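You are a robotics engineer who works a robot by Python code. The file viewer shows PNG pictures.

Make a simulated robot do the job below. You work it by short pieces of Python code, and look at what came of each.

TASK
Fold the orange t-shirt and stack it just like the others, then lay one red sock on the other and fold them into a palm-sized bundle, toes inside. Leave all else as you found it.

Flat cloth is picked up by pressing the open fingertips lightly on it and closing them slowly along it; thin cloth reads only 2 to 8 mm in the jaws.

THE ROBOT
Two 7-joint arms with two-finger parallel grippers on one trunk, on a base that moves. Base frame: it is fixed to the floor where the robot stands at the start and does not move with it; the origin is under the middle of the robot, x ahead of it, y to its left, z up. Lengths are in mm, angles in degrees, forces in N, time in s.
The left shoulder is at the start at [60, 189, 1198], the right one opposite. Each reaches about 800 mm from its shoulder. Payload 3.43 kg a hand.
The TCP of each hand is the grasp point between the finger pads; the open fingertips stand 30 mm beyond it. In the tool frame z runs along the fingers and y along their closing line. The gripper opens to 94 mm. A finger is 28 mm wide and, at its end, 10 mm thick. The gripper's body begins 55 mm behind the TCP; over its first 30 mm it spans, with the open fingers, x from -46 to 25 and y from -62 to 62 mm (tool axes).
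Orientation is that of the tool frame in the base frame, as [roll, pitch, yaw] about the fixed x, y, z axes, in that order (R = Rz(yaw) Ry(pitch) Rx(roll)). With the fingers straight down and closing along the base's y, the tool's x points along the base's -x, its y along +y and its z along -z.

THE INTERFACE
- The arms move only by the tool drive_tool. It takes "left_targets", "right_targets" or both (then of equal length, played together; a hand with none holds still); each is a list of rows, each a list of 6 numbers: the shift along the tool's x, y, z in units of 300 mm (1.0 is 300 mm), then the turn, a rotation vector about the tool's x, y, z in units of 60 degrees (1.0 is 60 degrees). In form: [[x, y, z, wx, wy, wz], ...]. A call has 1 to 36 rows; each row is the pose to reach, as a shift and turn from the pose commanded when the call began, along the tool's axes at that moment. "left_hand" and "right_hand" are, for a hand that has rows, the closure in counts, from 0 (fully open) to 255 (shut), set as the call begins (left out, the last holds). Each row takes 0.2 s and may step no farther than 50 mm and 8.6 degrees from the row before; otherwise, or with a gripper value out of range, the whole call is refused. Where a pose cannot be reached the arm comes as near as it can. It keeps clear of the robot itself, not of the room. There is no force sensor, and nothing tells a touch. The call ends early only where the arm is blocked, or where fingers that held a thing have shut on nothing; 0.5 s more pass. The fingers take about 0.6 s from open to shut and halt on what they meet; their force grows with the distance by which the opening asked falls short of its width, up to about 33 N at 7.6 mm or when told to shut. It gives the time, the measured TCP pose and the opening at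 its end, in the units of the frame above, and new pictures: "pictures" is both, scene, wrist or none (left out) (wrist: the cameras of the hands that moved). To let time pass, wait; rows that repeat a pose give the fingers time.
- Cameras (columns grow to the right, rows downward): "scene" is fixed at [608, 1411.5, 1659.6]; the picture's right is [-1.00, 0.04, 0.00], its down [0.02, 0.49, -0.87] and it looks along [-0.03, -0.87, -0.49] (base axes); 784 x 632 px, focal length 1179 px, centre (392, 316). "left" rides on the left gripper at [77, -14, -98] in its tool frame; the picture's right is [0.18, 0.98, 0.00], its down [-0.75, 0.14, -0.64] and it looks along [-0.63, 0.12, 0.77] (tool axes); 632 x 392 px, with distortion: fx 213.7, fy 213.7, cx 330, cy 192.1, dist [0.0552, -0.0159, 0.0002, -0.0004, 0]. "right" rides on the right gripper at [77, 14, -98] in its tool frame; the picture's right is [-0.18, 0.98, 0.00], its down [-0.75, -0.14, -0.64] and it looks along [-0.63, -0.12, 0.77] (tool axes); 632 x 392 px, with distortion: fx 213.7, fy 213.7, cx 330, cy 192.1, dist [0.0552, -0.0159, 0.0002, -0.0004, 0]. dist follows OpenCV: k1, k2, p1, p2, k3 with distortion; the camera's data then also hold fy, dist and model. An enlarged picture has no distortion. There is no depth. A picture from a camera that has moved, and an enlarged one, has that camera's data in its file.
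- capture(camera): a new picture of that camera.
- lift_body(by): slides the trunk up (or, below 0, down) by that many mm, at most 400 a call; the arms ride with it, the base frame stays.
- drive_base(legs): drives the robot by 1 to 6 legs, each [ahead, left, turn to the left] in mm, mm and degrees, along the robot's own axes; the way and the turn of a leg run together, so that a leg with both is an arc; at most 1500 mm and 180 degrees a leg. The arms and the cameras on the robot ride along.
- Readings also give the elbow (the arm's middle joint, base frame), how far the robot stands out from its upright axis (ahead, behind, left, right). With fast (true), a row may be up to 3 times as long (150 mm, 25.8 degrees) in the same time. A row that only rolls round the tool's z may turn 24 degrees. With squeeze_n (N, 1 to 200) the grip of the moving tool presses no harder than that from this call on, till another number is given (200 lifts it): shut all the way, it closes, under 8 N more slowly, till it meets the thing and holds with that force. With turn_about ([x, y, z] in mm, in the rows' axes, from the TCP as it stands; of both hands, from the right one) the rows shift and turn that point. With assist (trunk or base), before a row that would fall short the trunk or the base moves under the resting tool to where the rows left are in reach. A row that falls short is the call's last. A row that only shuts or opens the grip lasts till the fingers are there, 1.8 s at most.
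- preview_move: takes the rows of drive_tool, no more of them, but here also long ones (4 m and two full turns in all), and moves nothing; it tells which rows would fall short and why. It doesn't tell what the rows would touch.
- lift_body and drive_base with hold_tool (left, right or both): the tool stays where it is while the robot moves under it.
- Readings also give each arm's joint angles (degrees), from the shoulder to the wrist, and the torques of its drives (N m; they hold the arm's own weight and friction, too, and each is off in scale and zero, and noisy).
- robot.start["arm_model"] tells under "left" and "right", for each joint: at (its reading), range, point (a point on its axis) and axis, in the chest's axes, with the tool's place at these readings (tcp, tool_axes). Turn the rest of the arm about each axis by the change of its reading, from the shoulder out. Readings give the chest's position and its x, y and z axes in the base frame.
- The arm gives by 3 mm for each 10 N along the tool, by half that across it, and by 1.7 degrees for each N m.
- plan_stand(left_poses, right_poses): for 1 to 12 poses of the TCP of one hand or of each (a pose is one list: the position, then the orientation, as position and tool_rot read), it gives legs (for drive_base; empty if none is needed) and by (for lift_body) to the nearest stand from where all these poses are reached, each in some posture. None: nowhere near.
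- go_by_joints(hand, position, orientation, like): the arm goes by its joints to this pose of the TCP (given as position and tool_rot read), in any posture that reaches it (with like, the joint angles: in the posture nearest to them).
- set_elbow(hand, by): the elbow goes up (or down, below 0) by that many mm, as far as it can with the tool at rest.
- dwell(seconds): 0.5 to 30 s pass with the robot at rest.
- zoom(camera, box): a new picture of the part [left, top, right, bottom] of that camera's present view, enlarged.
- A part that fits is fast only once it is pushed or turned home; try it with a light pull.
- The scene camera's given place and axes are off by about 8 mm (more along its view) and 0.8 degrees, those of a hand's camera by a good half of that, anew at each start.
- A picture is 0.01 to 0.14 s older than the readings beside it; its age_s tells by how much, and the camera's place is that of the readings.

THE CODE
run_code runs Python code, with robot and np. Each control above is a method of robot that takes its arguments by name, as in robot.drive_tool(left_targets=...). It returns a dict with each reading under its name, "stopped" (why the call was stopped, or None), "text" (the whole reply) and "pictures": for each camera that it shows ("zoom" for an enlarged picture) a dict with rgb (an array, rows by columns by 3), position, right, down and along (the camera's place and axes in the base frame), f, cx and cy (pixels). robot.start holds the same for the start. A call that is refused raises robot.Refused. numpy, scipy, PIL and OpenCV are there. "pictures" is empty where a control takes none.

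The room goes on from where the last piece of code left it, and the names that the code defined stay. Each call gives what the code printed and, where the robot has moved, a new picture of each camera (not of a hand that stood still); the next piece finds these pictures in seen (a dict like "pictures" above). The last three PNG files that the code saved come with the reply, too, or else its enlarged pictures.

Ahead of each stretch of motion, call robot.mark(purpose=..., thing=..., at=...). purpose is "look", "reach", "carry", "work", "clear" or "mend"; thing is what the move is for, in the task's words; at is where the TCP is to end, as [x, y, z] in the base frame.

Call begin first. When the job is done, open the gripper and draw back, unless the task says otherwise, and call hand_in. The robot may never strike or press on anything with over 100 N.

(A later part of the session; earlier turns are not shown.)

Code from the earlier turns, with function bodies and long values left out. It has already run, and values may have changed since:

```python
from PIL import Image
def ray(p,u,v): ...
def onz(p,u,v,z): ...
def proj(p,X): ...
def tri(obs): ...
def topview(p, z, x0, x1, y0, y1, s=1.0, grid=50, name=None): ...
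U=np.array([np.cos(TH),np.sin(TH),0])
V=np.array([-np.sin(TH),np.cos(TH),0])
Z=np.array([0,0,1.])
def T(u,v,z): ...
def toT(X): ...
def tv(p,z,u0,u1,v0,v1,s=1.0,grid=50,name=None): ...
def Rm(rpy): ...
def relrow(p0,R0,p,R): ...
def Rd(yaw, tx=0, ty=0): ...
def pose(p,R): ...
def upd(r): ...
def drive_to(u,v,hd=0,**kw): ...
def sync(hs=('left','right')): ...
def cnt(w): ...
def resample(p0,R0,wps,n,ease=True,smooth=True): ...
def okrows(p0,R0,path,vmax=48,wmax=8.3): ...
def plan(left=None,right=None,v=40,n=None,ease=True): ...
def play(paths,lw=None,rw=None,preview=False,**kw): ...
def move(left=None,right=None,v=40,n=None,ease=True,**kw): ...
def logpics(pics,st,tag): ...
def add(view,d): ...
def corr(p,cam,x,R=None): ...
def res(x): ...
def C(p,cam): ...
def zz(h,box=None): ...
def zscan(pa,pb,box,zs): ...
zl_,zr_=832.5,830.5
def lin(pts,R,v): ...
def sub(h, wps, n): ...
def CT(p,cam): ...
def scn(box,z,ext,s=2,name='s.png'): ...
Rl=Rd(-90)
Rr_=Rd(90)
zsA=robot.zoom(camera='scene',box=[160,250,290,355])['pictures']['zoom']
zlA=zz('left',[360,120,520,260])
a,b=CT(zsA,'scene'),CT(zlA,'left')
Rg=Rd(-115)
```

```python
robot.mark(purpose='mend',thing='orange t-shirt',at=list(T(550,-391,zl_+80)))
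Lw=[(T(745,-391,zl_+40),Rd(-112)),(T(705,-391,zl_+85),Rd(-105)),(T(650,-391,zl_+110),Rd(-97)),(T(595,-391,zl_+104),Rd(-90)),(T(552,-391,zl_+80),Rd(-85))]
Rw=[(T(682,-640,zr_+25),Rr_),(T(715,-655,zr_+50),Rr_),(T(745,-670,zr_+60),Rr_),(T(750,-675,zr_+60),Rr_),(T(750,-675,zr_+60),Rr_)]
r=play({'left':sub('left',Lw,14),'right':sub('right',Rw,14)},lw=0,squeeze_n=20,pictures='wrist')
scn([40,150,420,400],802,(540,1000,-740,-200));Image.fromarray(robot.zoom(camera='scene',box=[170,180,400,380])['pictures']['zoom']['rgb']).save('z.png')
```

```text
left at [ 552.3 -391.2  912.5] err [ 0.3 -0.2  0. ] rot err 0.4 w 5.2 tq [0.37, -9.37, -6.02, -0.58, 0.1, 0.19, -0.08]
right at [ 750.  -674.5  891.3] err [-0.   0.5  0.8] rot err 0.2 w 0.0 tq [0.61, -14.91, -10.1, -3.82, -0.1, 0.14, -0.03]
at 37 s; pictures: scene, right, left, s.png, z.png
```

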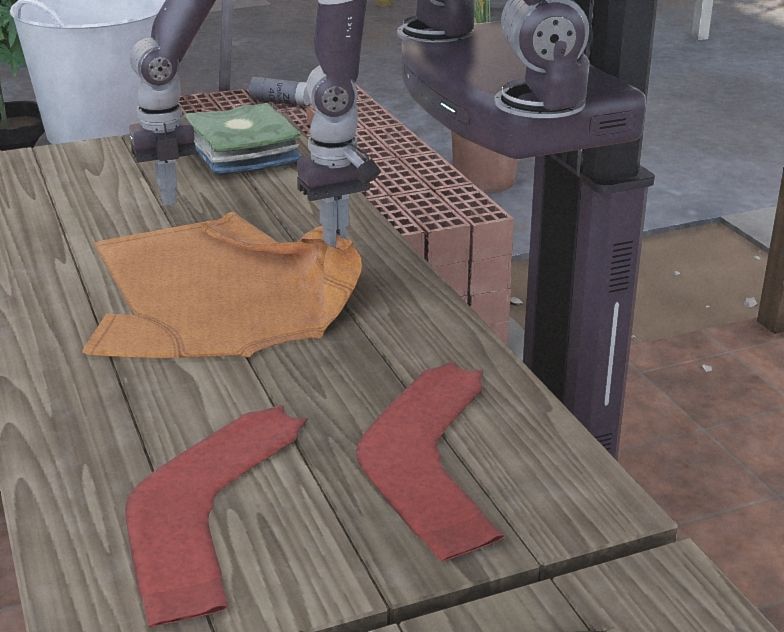

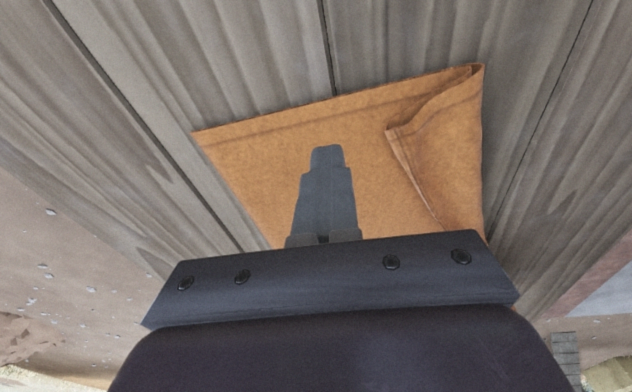

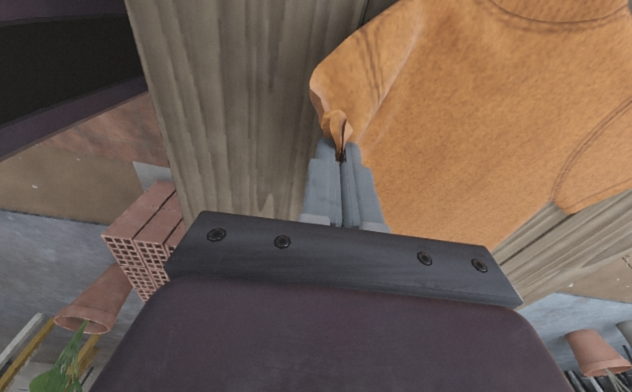

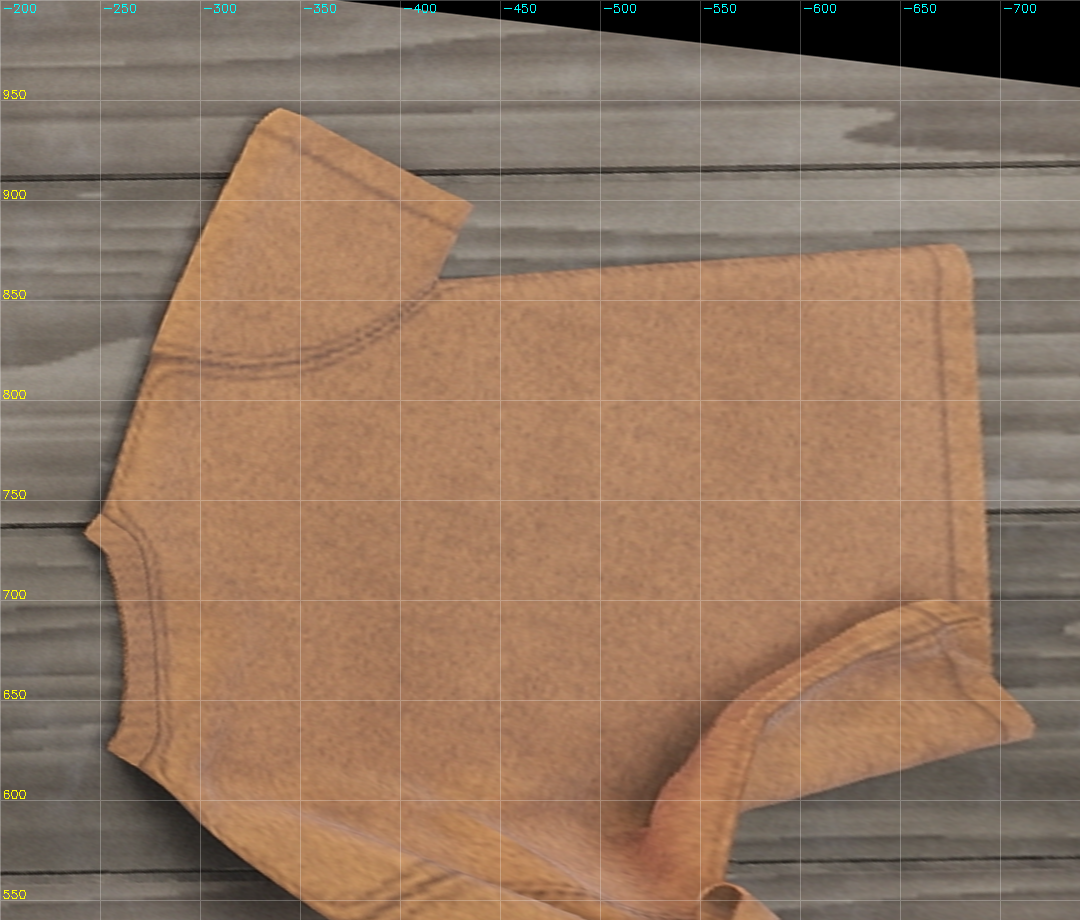

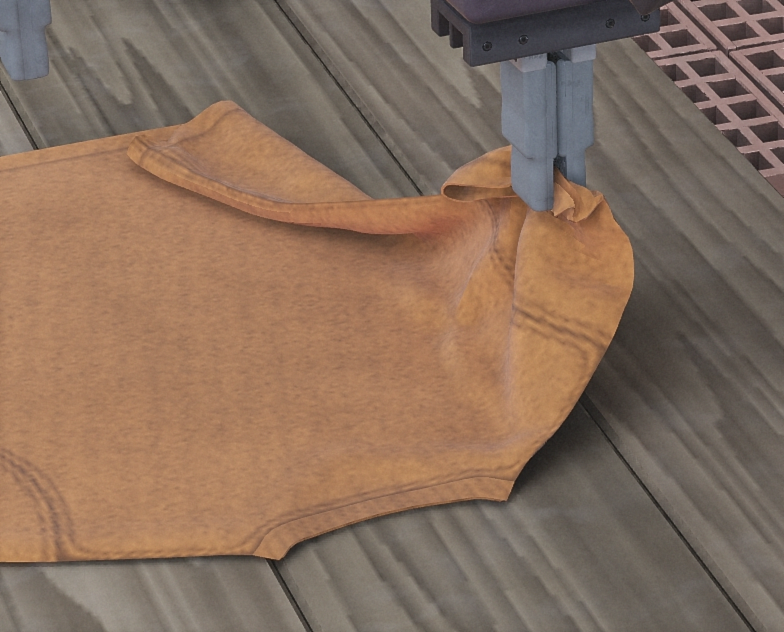

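```python
robot.mark(purpose='work',thing='orange t-shirt',at=list(T(690,-389,zl_+22)))
Lw=[(T(560,-391,zl_+58),Rd(-85)),(T(595,-391,zl_+46),Rd(-92)),(T(645,-390,zl_+38),Rd(-100)),(T(688,-388,zl_+24),Rd(-108))]
r=play({'left':sub('left',Lw,12)},pictures='wrist')
scn([40,150,420,400],802,(540,1000,-740,-200));Image.fromarray(robot.zoom(camera='scene',box=[170,180,400,380])['pictures']['zoom']['rgb']).save('z.png')
```

```text
left at [ 688.  -389.2  857.3] err [-0.  -1.2  0.8] rot err 0.3 w 5.2 tq [0.44, -13.02, -6.87, -1.64, -0.14, 0.04, -0.08]
at 40 s; pictures: scene, left, s.png, z.png
```

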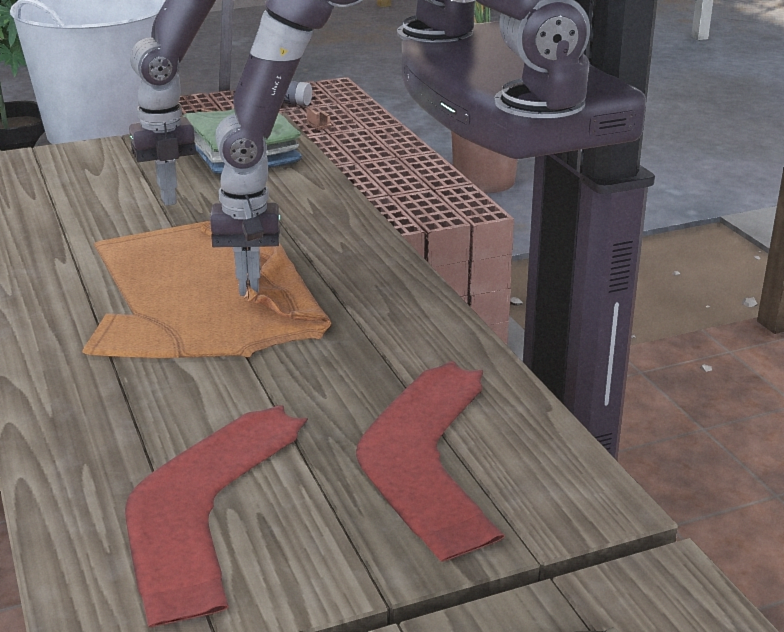

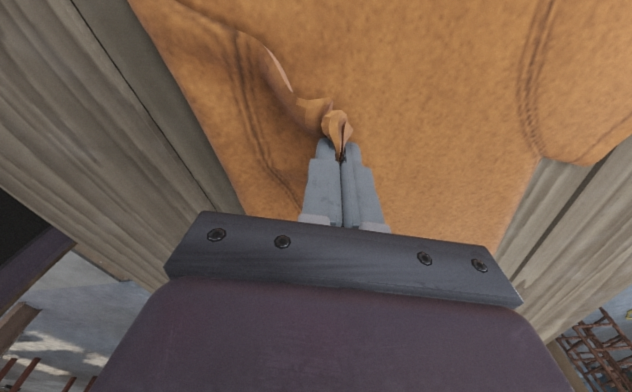

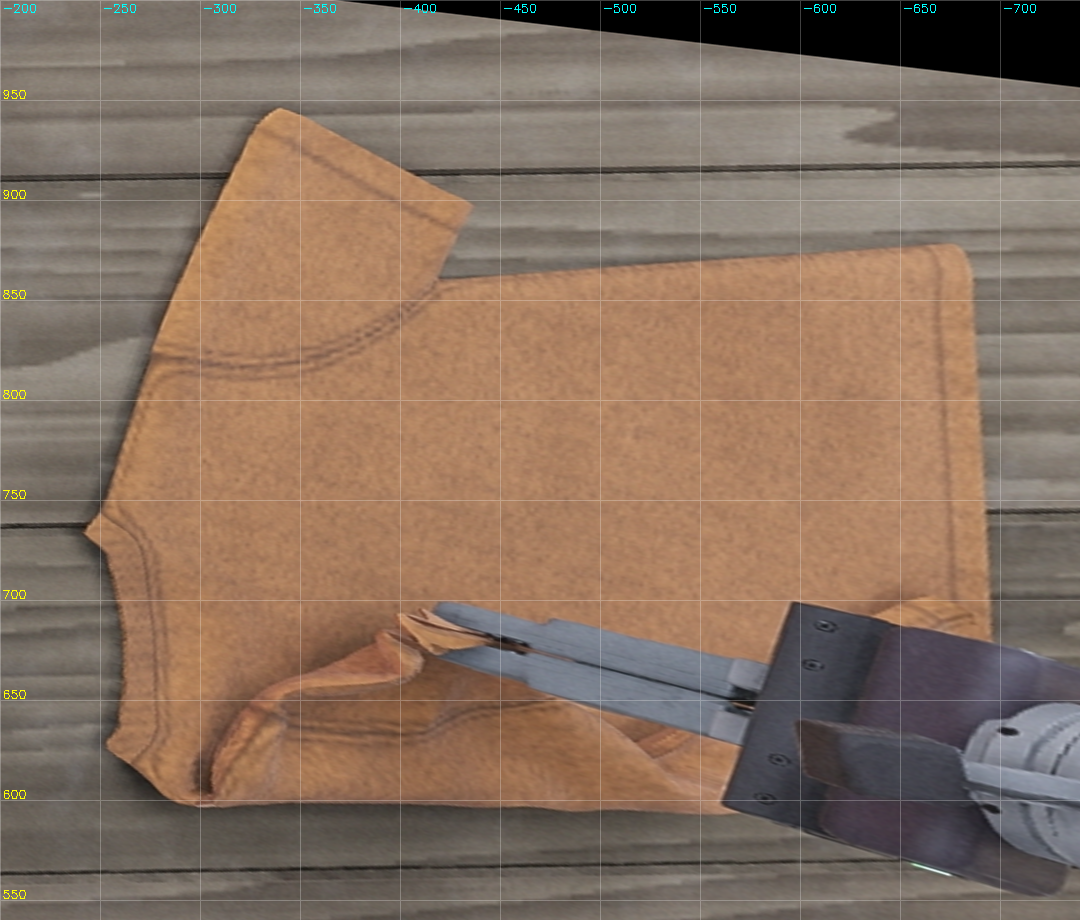

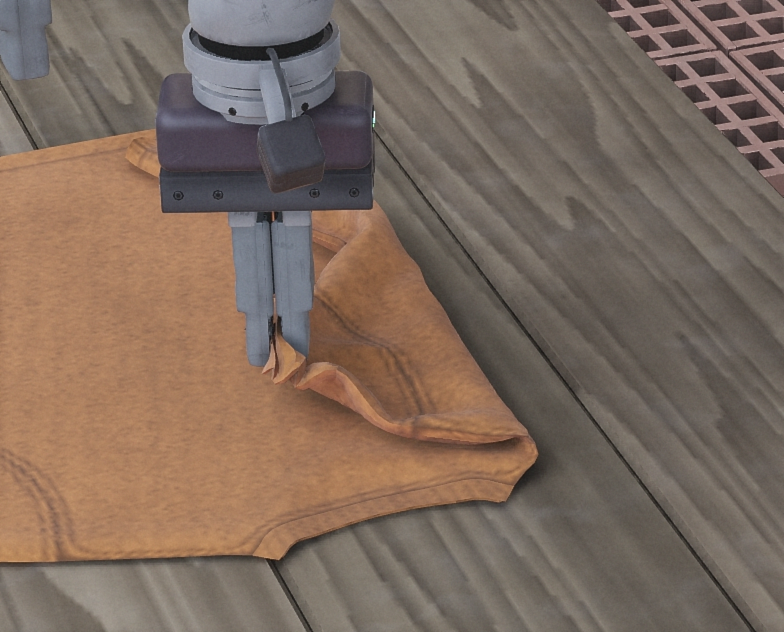

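```python
r=move([(T(712,-377,zl_+18),Rd(-112))],n=4,pictures='wrist')
pr=robot.capture(camera='right')['pictures']['right']
scn([40,150,420,400],802,(540,1000,-740,-200));Image.fromarray(robot.zoom(camera='scene',box=[170,180,400,380])['pictures']['zoom']['rgb']).save('z.png')
tv(CT(pr,'right'),804,560,920,-780,-450,s=2,name='b.png');
```

```text
left at [ 711.9 -378.4  850.5] err [-0.1 -1.4  0. ] rot err 0.4 w 5.2 tq [0.64, -13.1, -7.69, -1.91, -0.08, 0.05, -0.12]
at 41 s; pictures: scene, left, s.png, z.png, b.png
```

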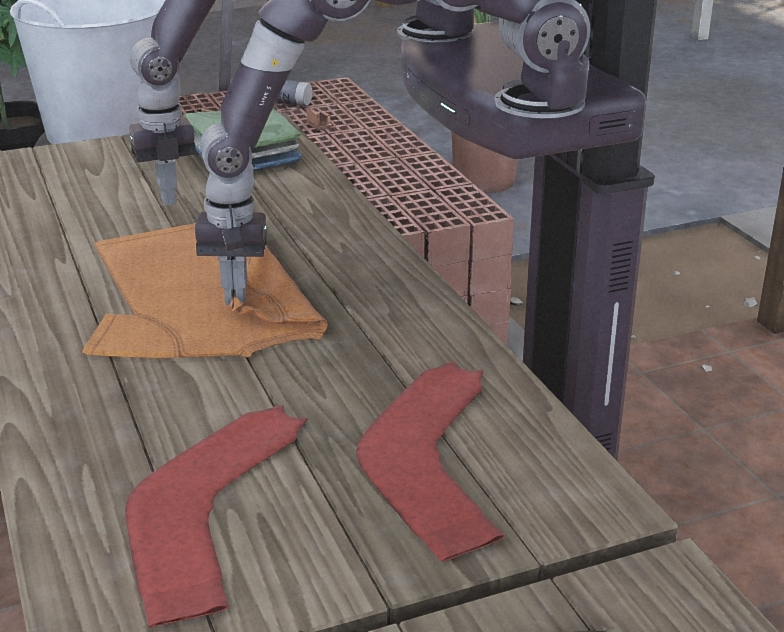

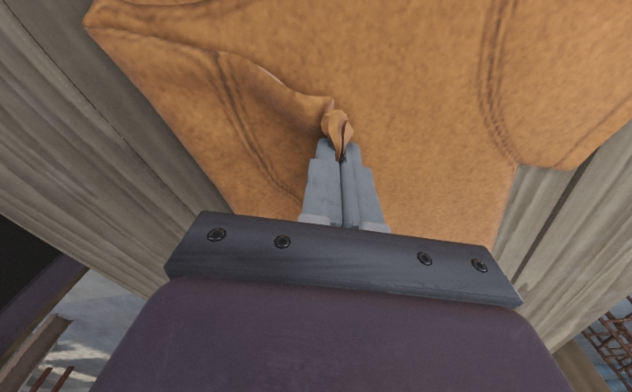

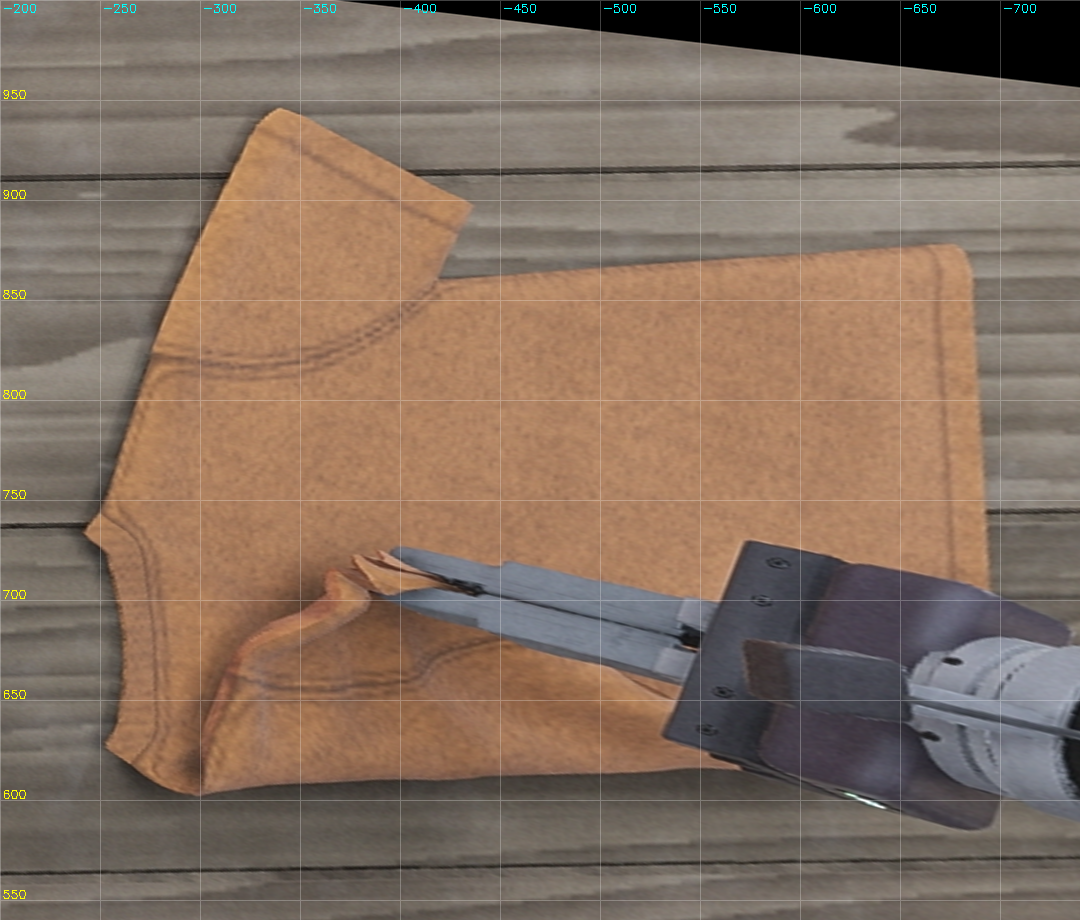

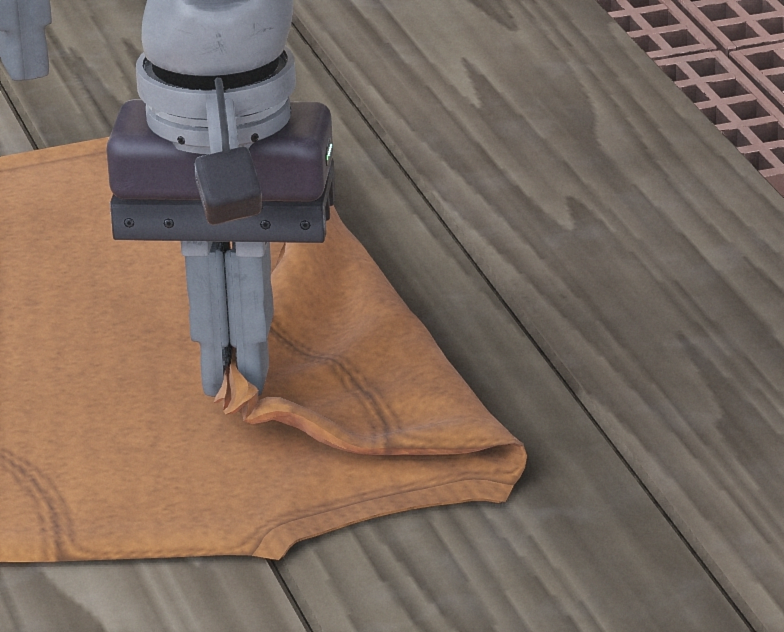

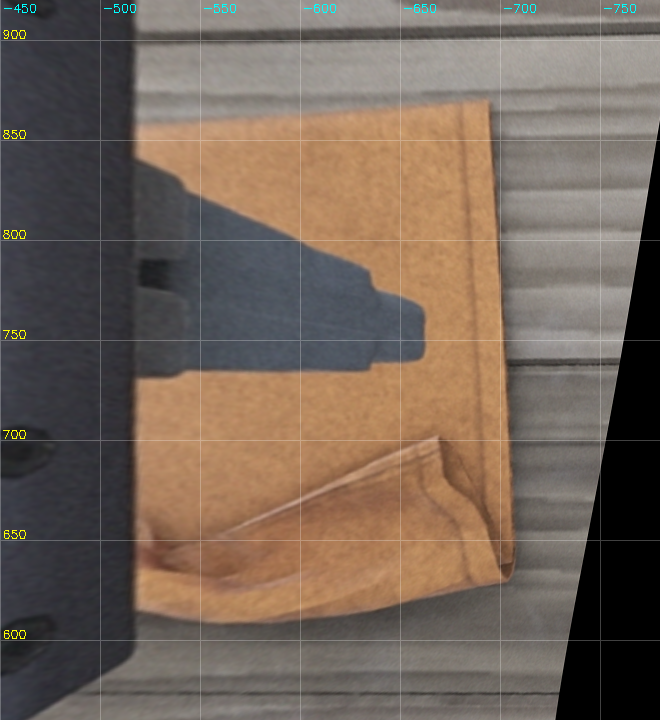

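```python
zrB=zz('right',[340,40,520,250])
# corner height from two earlier right-hand views is not at hand; use the scene picture from before the last draw
pr2=CT(pr,'right')
for z in (803,810,818): print(z,toT(onz(pr2,386,129,z)))
sb=[p for p in [seen['scene']]][0]
Image.fromarray(zrB['rgb']).save('z.png')
```

```text
803 [ 698.1 -667.9  803. ]
810 [ 699.4 -671.1  810. ]
818 [ 700.9 -674.9  818. ]
at 41 s; pictures: z.png
```

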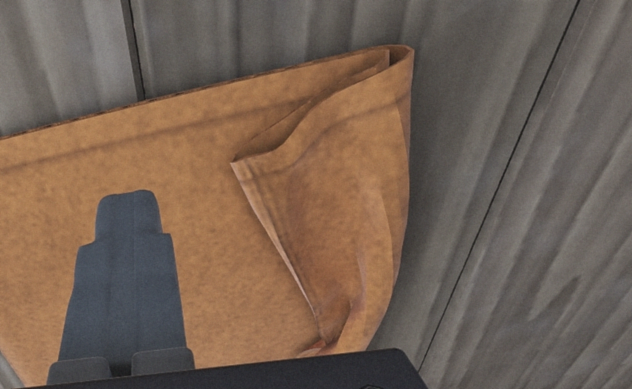

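```python
robot.mark(purpose='mend',thing='orange t-shirt',at=list(T(691,-656,zr_+3)))
Rg=Rd(113)
r=move(right=[(T(705,-660,zr_+40),Rd(106)),(T(691,-656,zr_+22),Rg),(T(691,-656,zr_+3.2),Rg)],v=25,rw=34)
zz('right');
r=move(right=[(T(691,-656,zr_+3.0),Rg)],n=1,rw=0,squeeze_n=7)
zz('right',[230,40,520,250]);
```

```text
right at [ 691.4 -656.   834.1] err [ 0.4 -0.   0.4] rot err 0.2 w 34.0 tq [0.42, -14.09, -8.89, -2.57, -0.09, 0.04, 0.05]
right at [ 691.2 -655.5  833.8] err [0.2 0.5 0.3] rot err 0.2 w 3.5 tq [0.11, -13.94, -9.03, -2.68, -0.12, 0.1, 0.06]
at 45 s; pictures: scene, right, 104_zoom.png, 106_zoom.png
```

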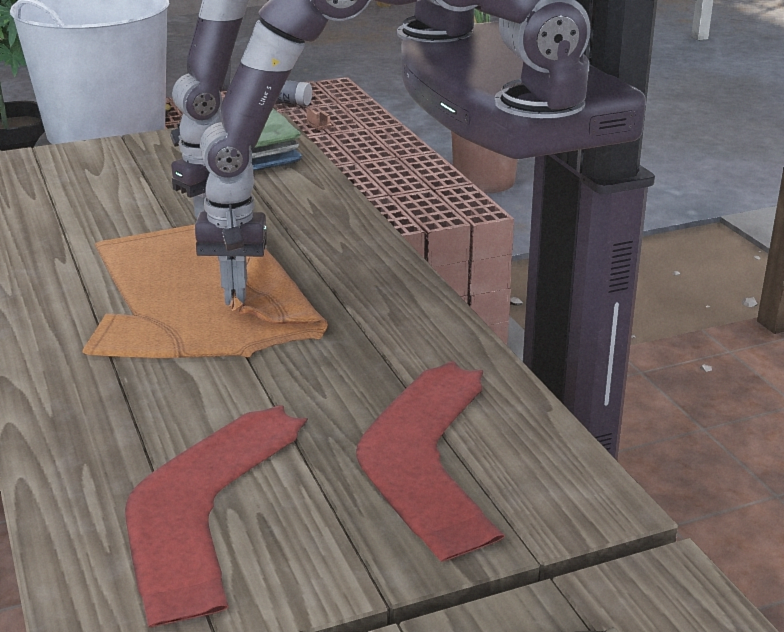

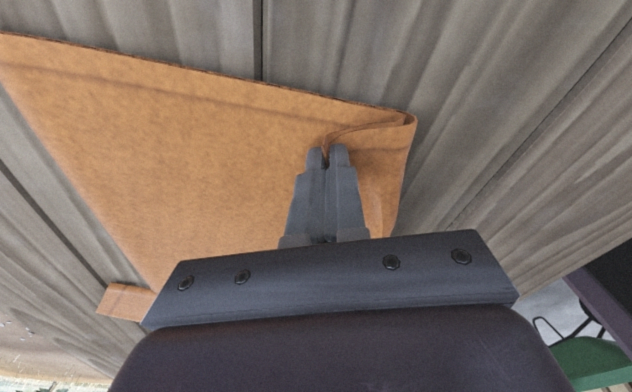

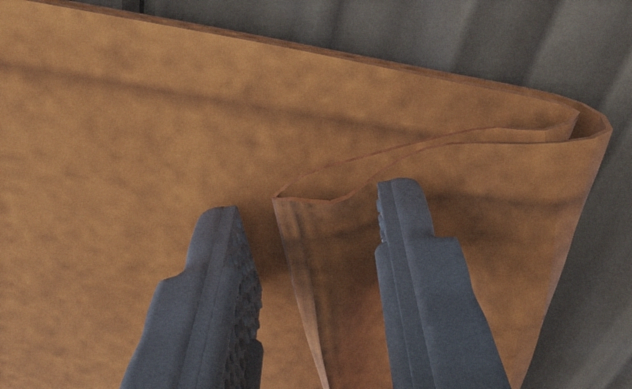

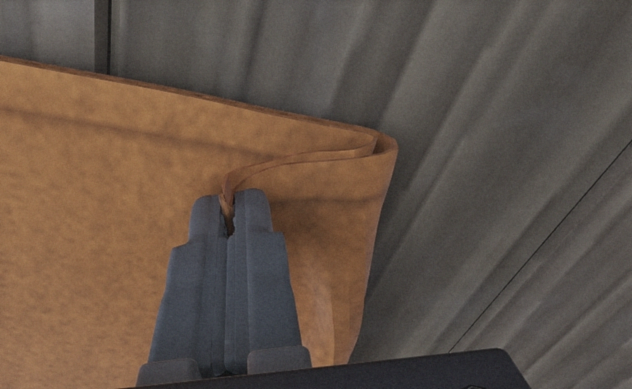

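```python
robot.mark(purpose='mend',thing='orange t-shirt',at=list(T(689,-691,zr_+12)))
r=move([(T(710,-378,zl_+24),Rd(-112)),(T(710,-378,zl_+16),Rd(-112))],[(T(688,-672,zr_+20),Rd(104)),(T(689,-692,zr_+13),Rd(93))],n=6,rw=0,lw=0,squeeze_n=20,pictures='wrist')
scn([40,150,420,400],802,(540,1000,-740,-200));
tv(CT(r['pictures']['right'],'right'),804,560,920,-780,-450,s=2,name='b.png');
```

```text
left at [ 710.1 -379.5  848.7] err [ 0.1 -1.5  0.2] rot err 0.4 w 5.2 tq [0.68, -14.16, -7.35, -2.13, -0.05, 0.22, -0.09]
right at [ 689.7 -691.6  843.3] err [ 0.7  0.4 -0.2] rot err 0.5 w 3.5 tq [0.08, -14.19, -9.15, -2.53, -0.17, 0.07, 0.06]
at 46 s; pictures: scene, right, s.png, b.png
```

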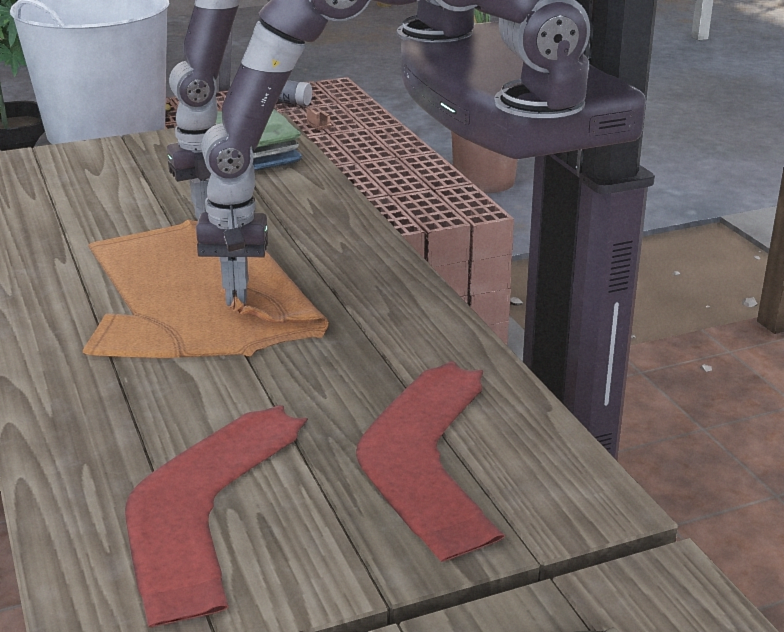

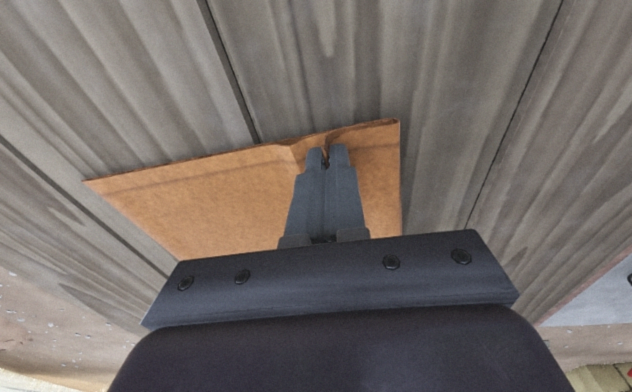

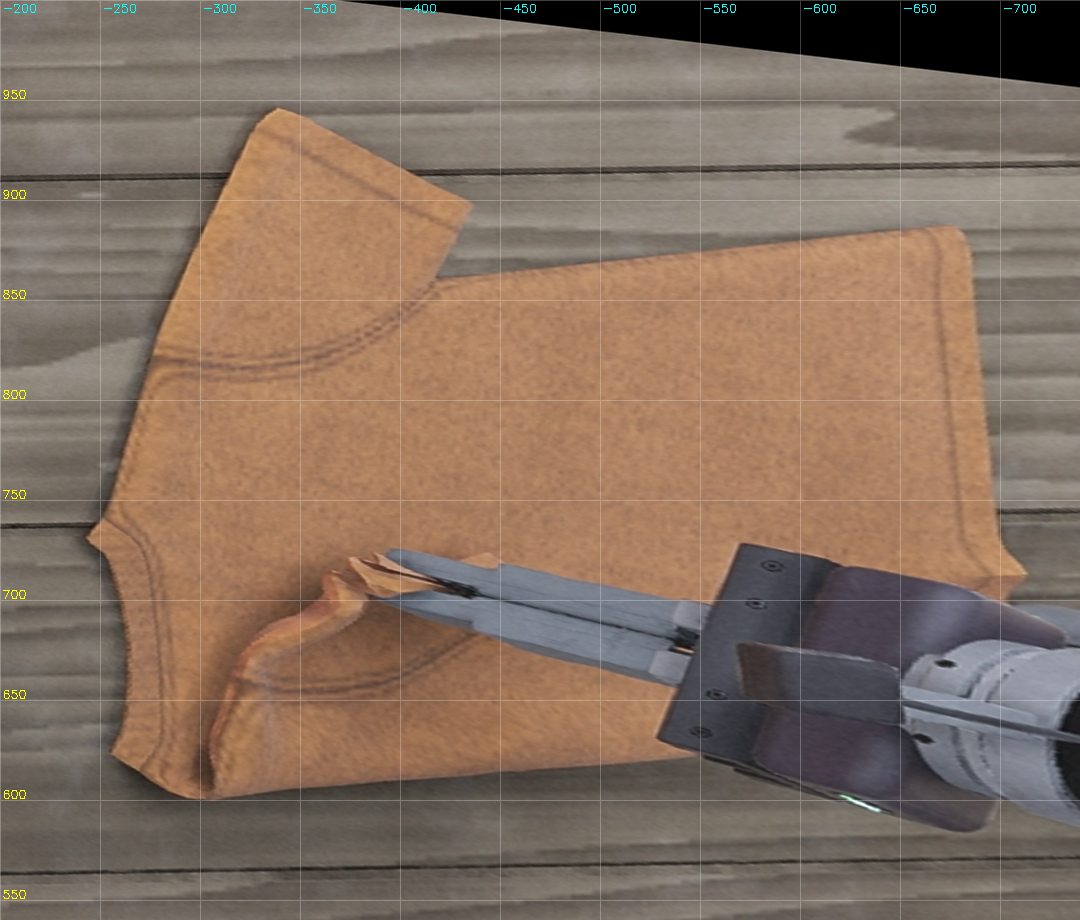

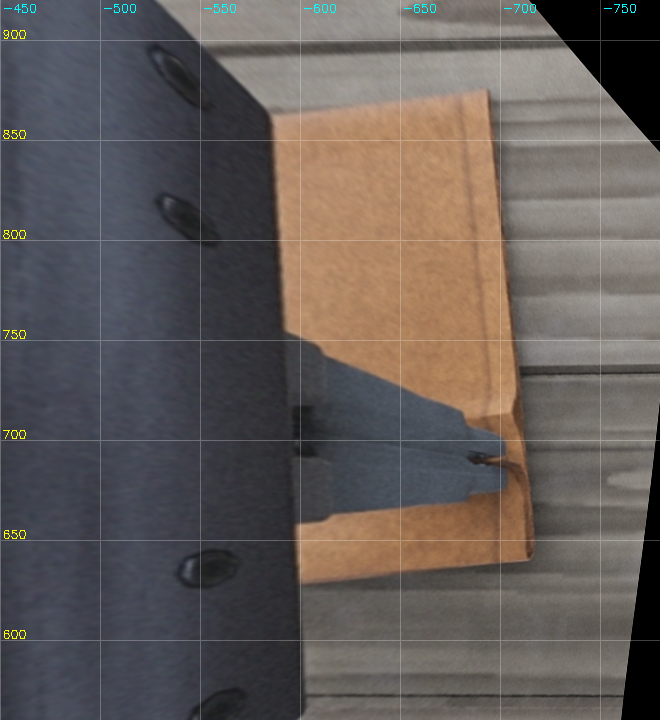

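```python
robot.mark(purpose='clear',thing='orange t-shirt',at=list(T(760,-352,zl_+60)))
r=move([(T(714,-379,zl_+15),Rd(-112)),(T(738,-385,zl_+19),Rd(-108)),(T(765,-365,zl_+60),Rd(-88))],[(T(692,-692,zr_+14),Rd(93)),(T(712,-690,zr_+20),Rd(94)),(T(715,-675,zr_+60),Rd(95))],n=8,lw=30,rw=30,pictures='wrist')
scn([40,150,420,400],802,(540,1000,-740,-200));
tv(CT(r['pictures']['right'],'right'),804,560,920,-780,-450,s=2,name='b.png');Image.fromarray(robot.zoom(camera='scene',box=[150,190,380,380])['pictures']['zoom']['rgb']).save('z.png')
```

```text
left at [ 764.9 -365.7  892.6] err [-0.1 -0.7  0.1] rot err 0.5 w 30.2 tq [0.25, -13.94, -8.24, -2.94, -0.14, 0.09, -0.05]
right at [ 714.5 -674.7  890.5] err [-0.5  0.3  0. ] rot err 0.2 w 29.5 tq [0.52, -13.69, -10.06, -3.75, -0.08, 0.23, -0.03]
at 48 s; pictures: scene, right, left, s.png, b.png, z.png
```

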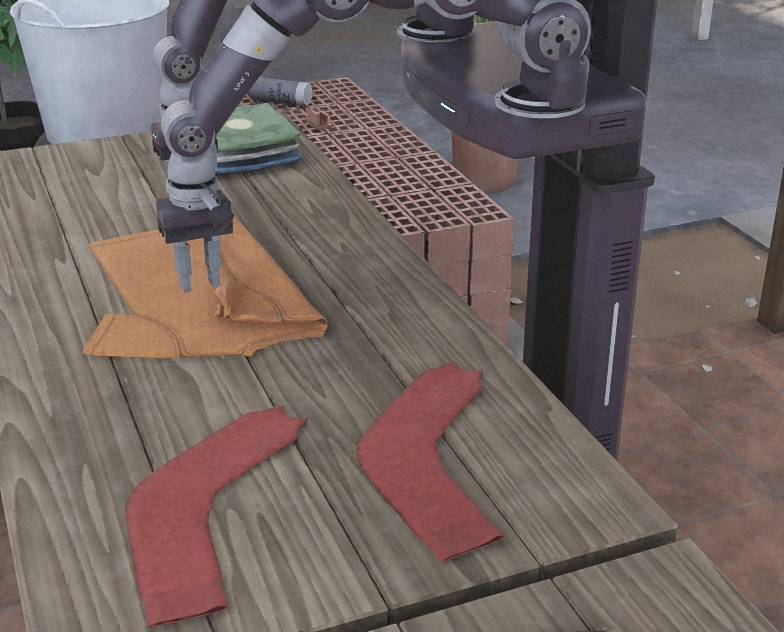

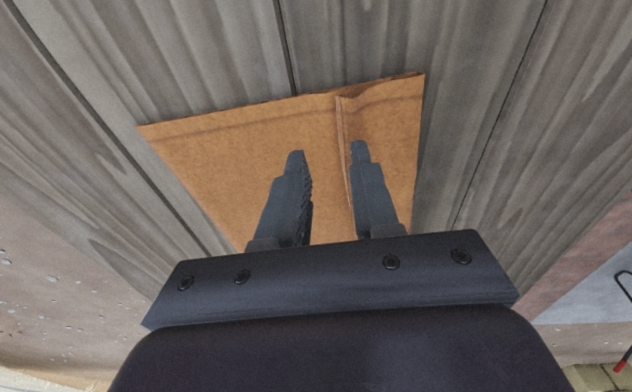

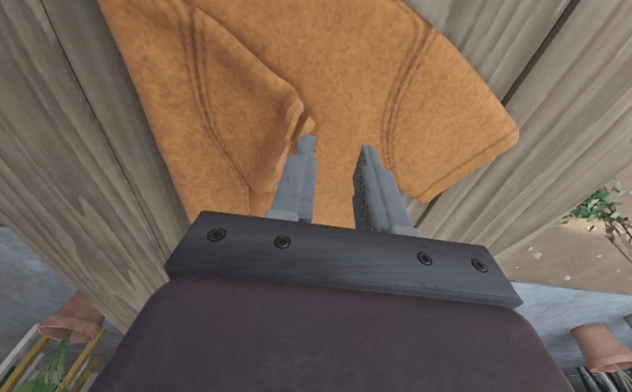

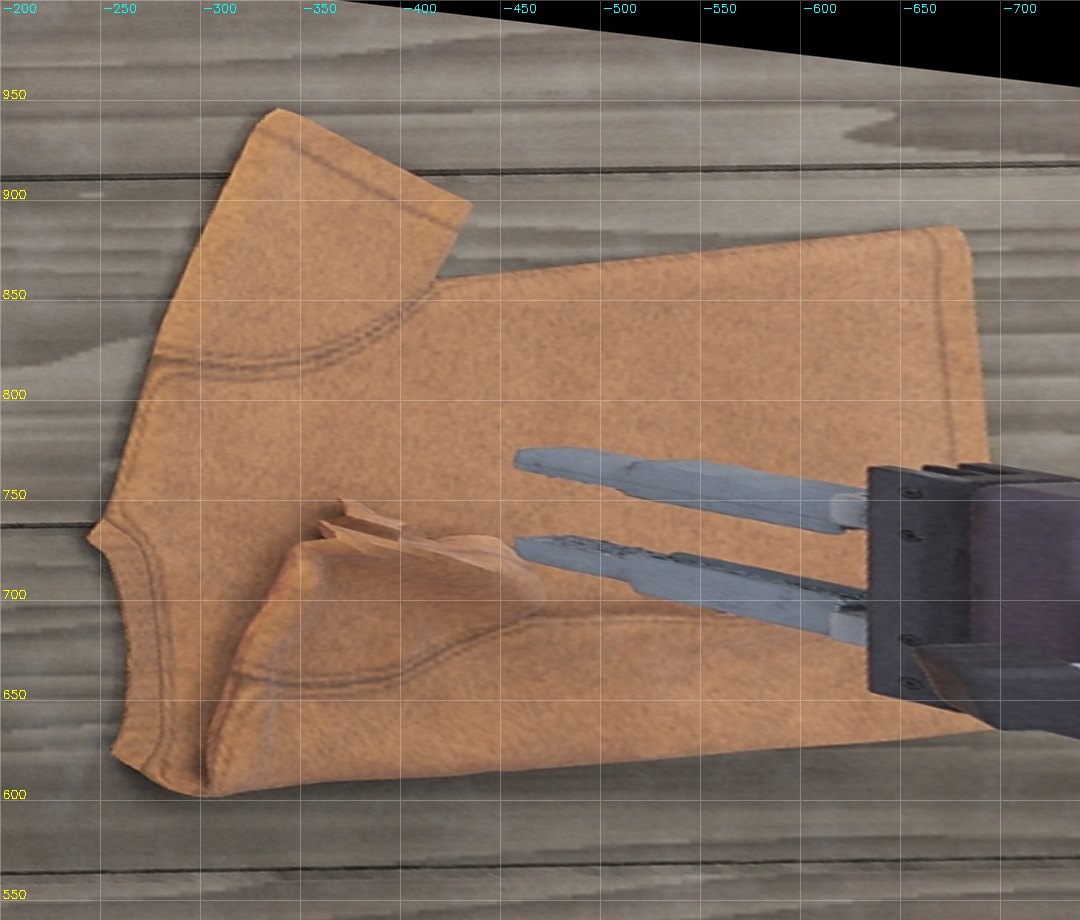

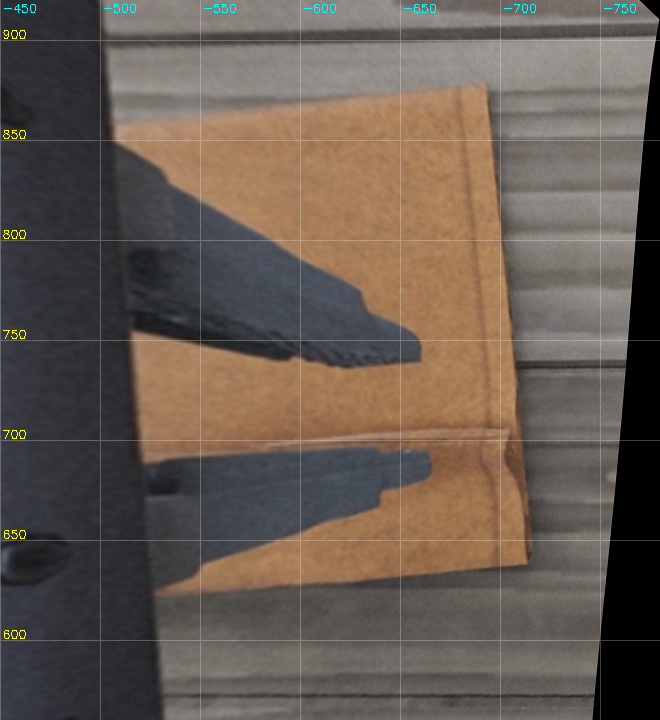

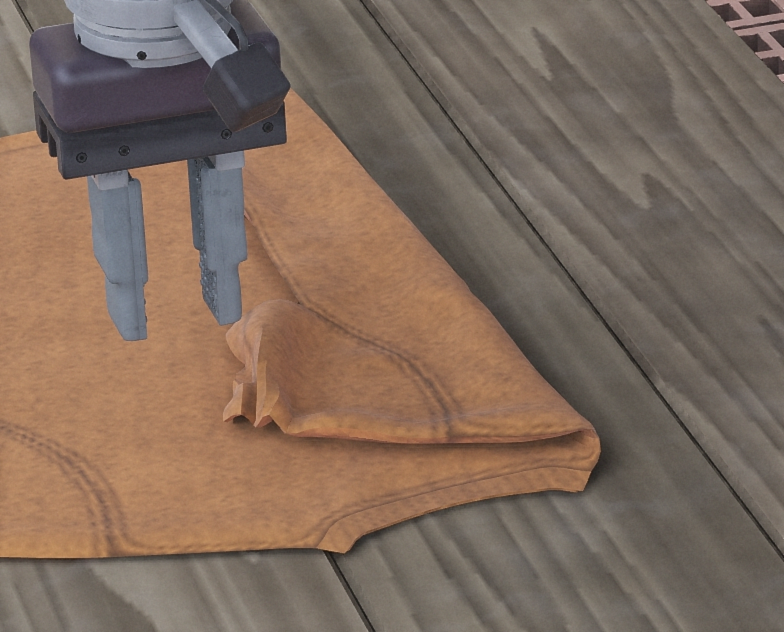

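```python
tv(CT(seen['left'],'left'),812,620,820,-480,-280,s=4,name='a.png');
zsA=robot.zoom(camera='scene',box=[190,265,290,345])['pictures']['zoom'];Image.fromarray(zsA['rgb']).save('z.png')
tv(CT(zsA,'scene'),812,620,820,-480,-280,s=4,name='s.png');
```

```text
at 48 s; pictures: a.png, z.png, s.png
```

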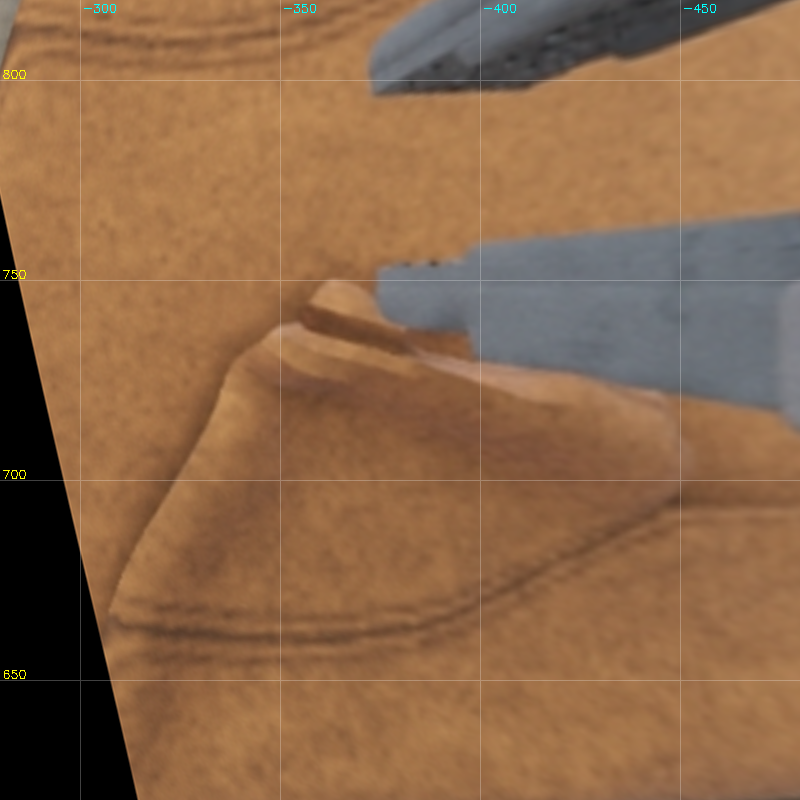

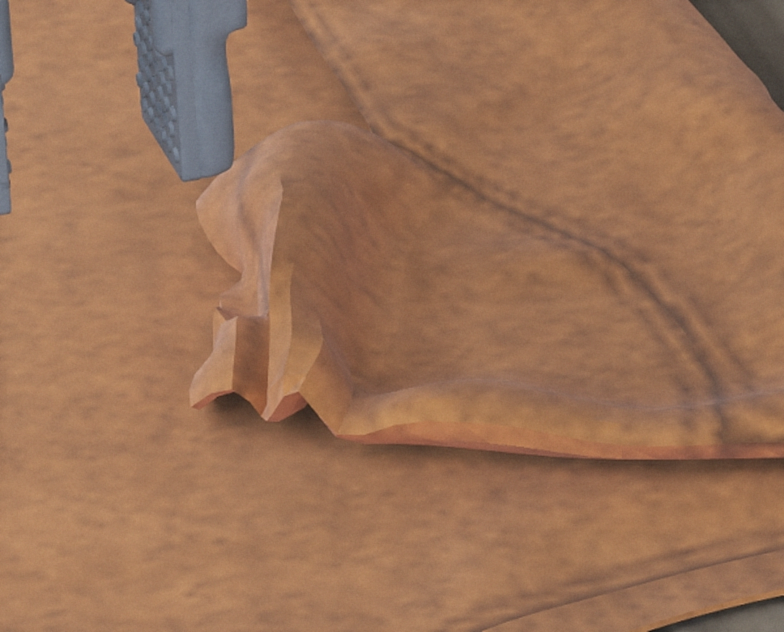

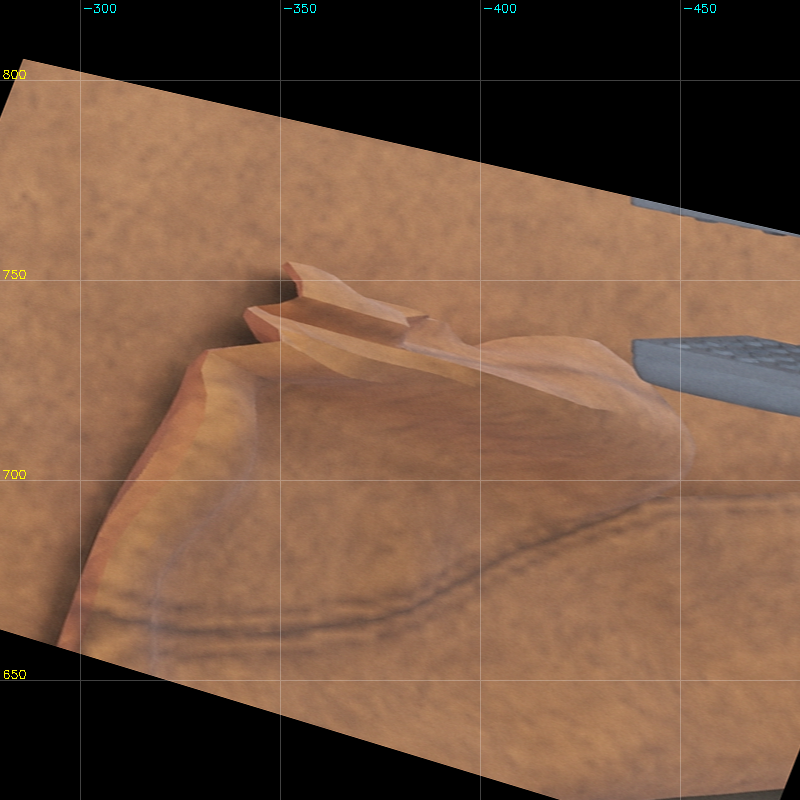

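```python
robot.mark(purpose='mend',thing='orange t-shirt',at=list(T(735,-385,zl_+3)))
Rg=Rd(-100,ty=-1.5);nn=U*np.cos(np.radians(10))-V*np.sin(np.radians(10))
p0_=T(698,-378,zl_+1.6)
r=move([(T(715,-374,zl_+45),Rd(-96)),(p0_+Z*22,Rg),(p0_,Rg)],v=25,lw=4)
for w in (22,40,58,76):
    r=move([(p0_+nn*(w-4)/2+Z*(w-4)/2*0.026,Rg)],n=1,lw=w)
zz('left',[200,40,460,220]);robot.zoom(camera='scene',box=[150,250,310,370]);
```

```text
left at [ 698.5 -379.   835.2] err [ 0.5 -1.   1.1] rot err 0.4 w 3.5 tq [0.81, -12.94, -6.79, -1.24, 0.03, -0.02, -0.13]
left at [ 706.8 -380.5  835.4] err [-0.  -0.9  1.1] rot err 0.6 w 22.0 tq [0.66, -13.3, -6.95, -1.71, -0.01, -0.31, -0.06]
left at [ 715.7 -382.   836. ] err [ 0.  -0.9  1.4] rot err 0.5 w 39.8 tq [0.0, -13.28, -7.31, -2.03, 0.03, -0.19, -0.02]
left at [ 724.4 -383.6  836.1] err [-0.2 -0.9  1.3] rot err 0.5 w 57.2 tq [0.13, -13.57, -6.93, -2.18, -0.03, -0.17, -0.03]
left at [ 732.8 -385.4  836.3] err [-0.7 -1.2  1.3] rot err 0.3 w 76.2 tq [0.37, -13.81, -7.64, -2.31, -0.09, -0.2, -0.03]
at 53 s; pictures: scene, left, 121_zoom.png, 122_zoom.png
```

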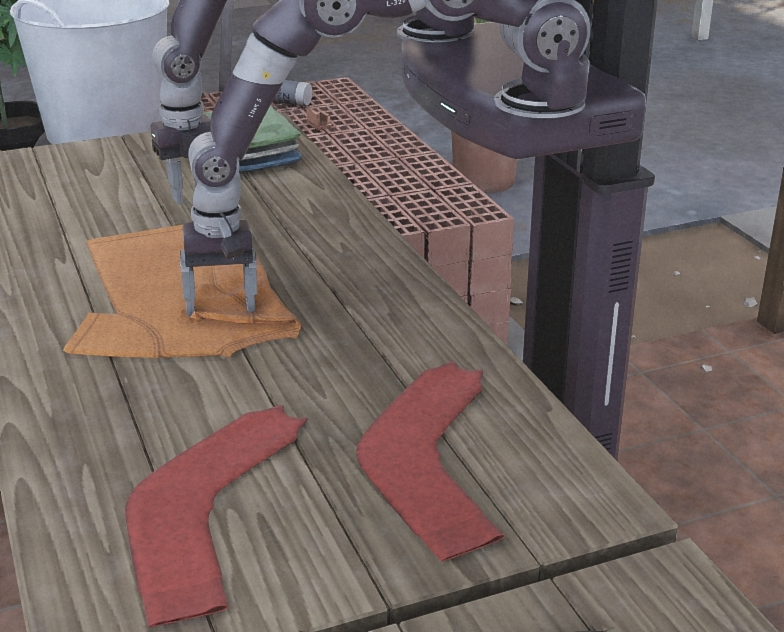

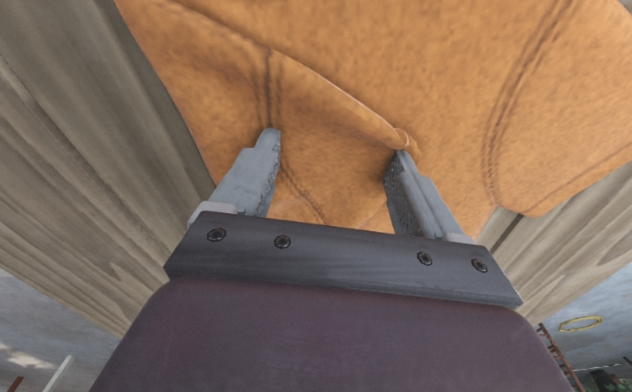

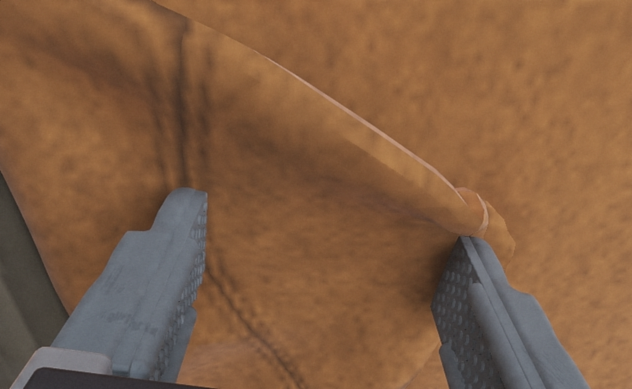

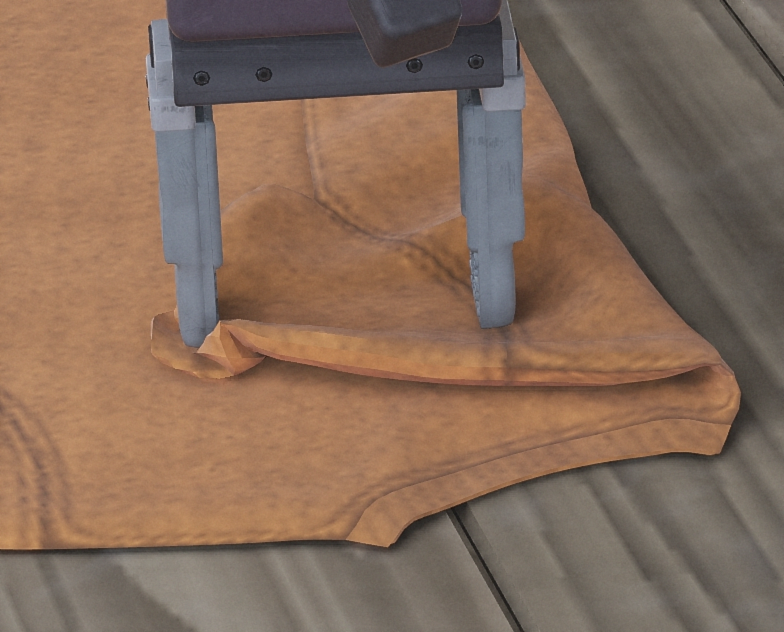

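```python
robot.mark(purpose='clear',thing='orange t-shirt',at=list(T(770,-365,zl_+60)))
r=move([(T(733,-384,zl_+20),Rg),(T(770,-365,zl_+60),Rd(-90))],v=30,pictures='wrist')
pr=robot.capture(camera='right')['pictures']['right']
scn([40,150,420,400],802,(560,1020,-740,-200));
tv(CT(r['pictures']['left'],'left'),804,560,1000,-560,-200,s=2,name='a.png');Image.fromarray(robot.zoom(camera='scene',box=[130,190,360,380])['pictures']['zoom']['rgb']).save('z.png')
```

```text
left at [ 770.2 -366.2  892.9] err [ 0.2 -1.2  0.4] rot err 0.2 w 76.2 tq [0.26, -15.11, -8.3, -2.44, -0.11, -0.02, -0.02]
at 54 s; pictures: scene, left, s.png, a.png, z.png
```

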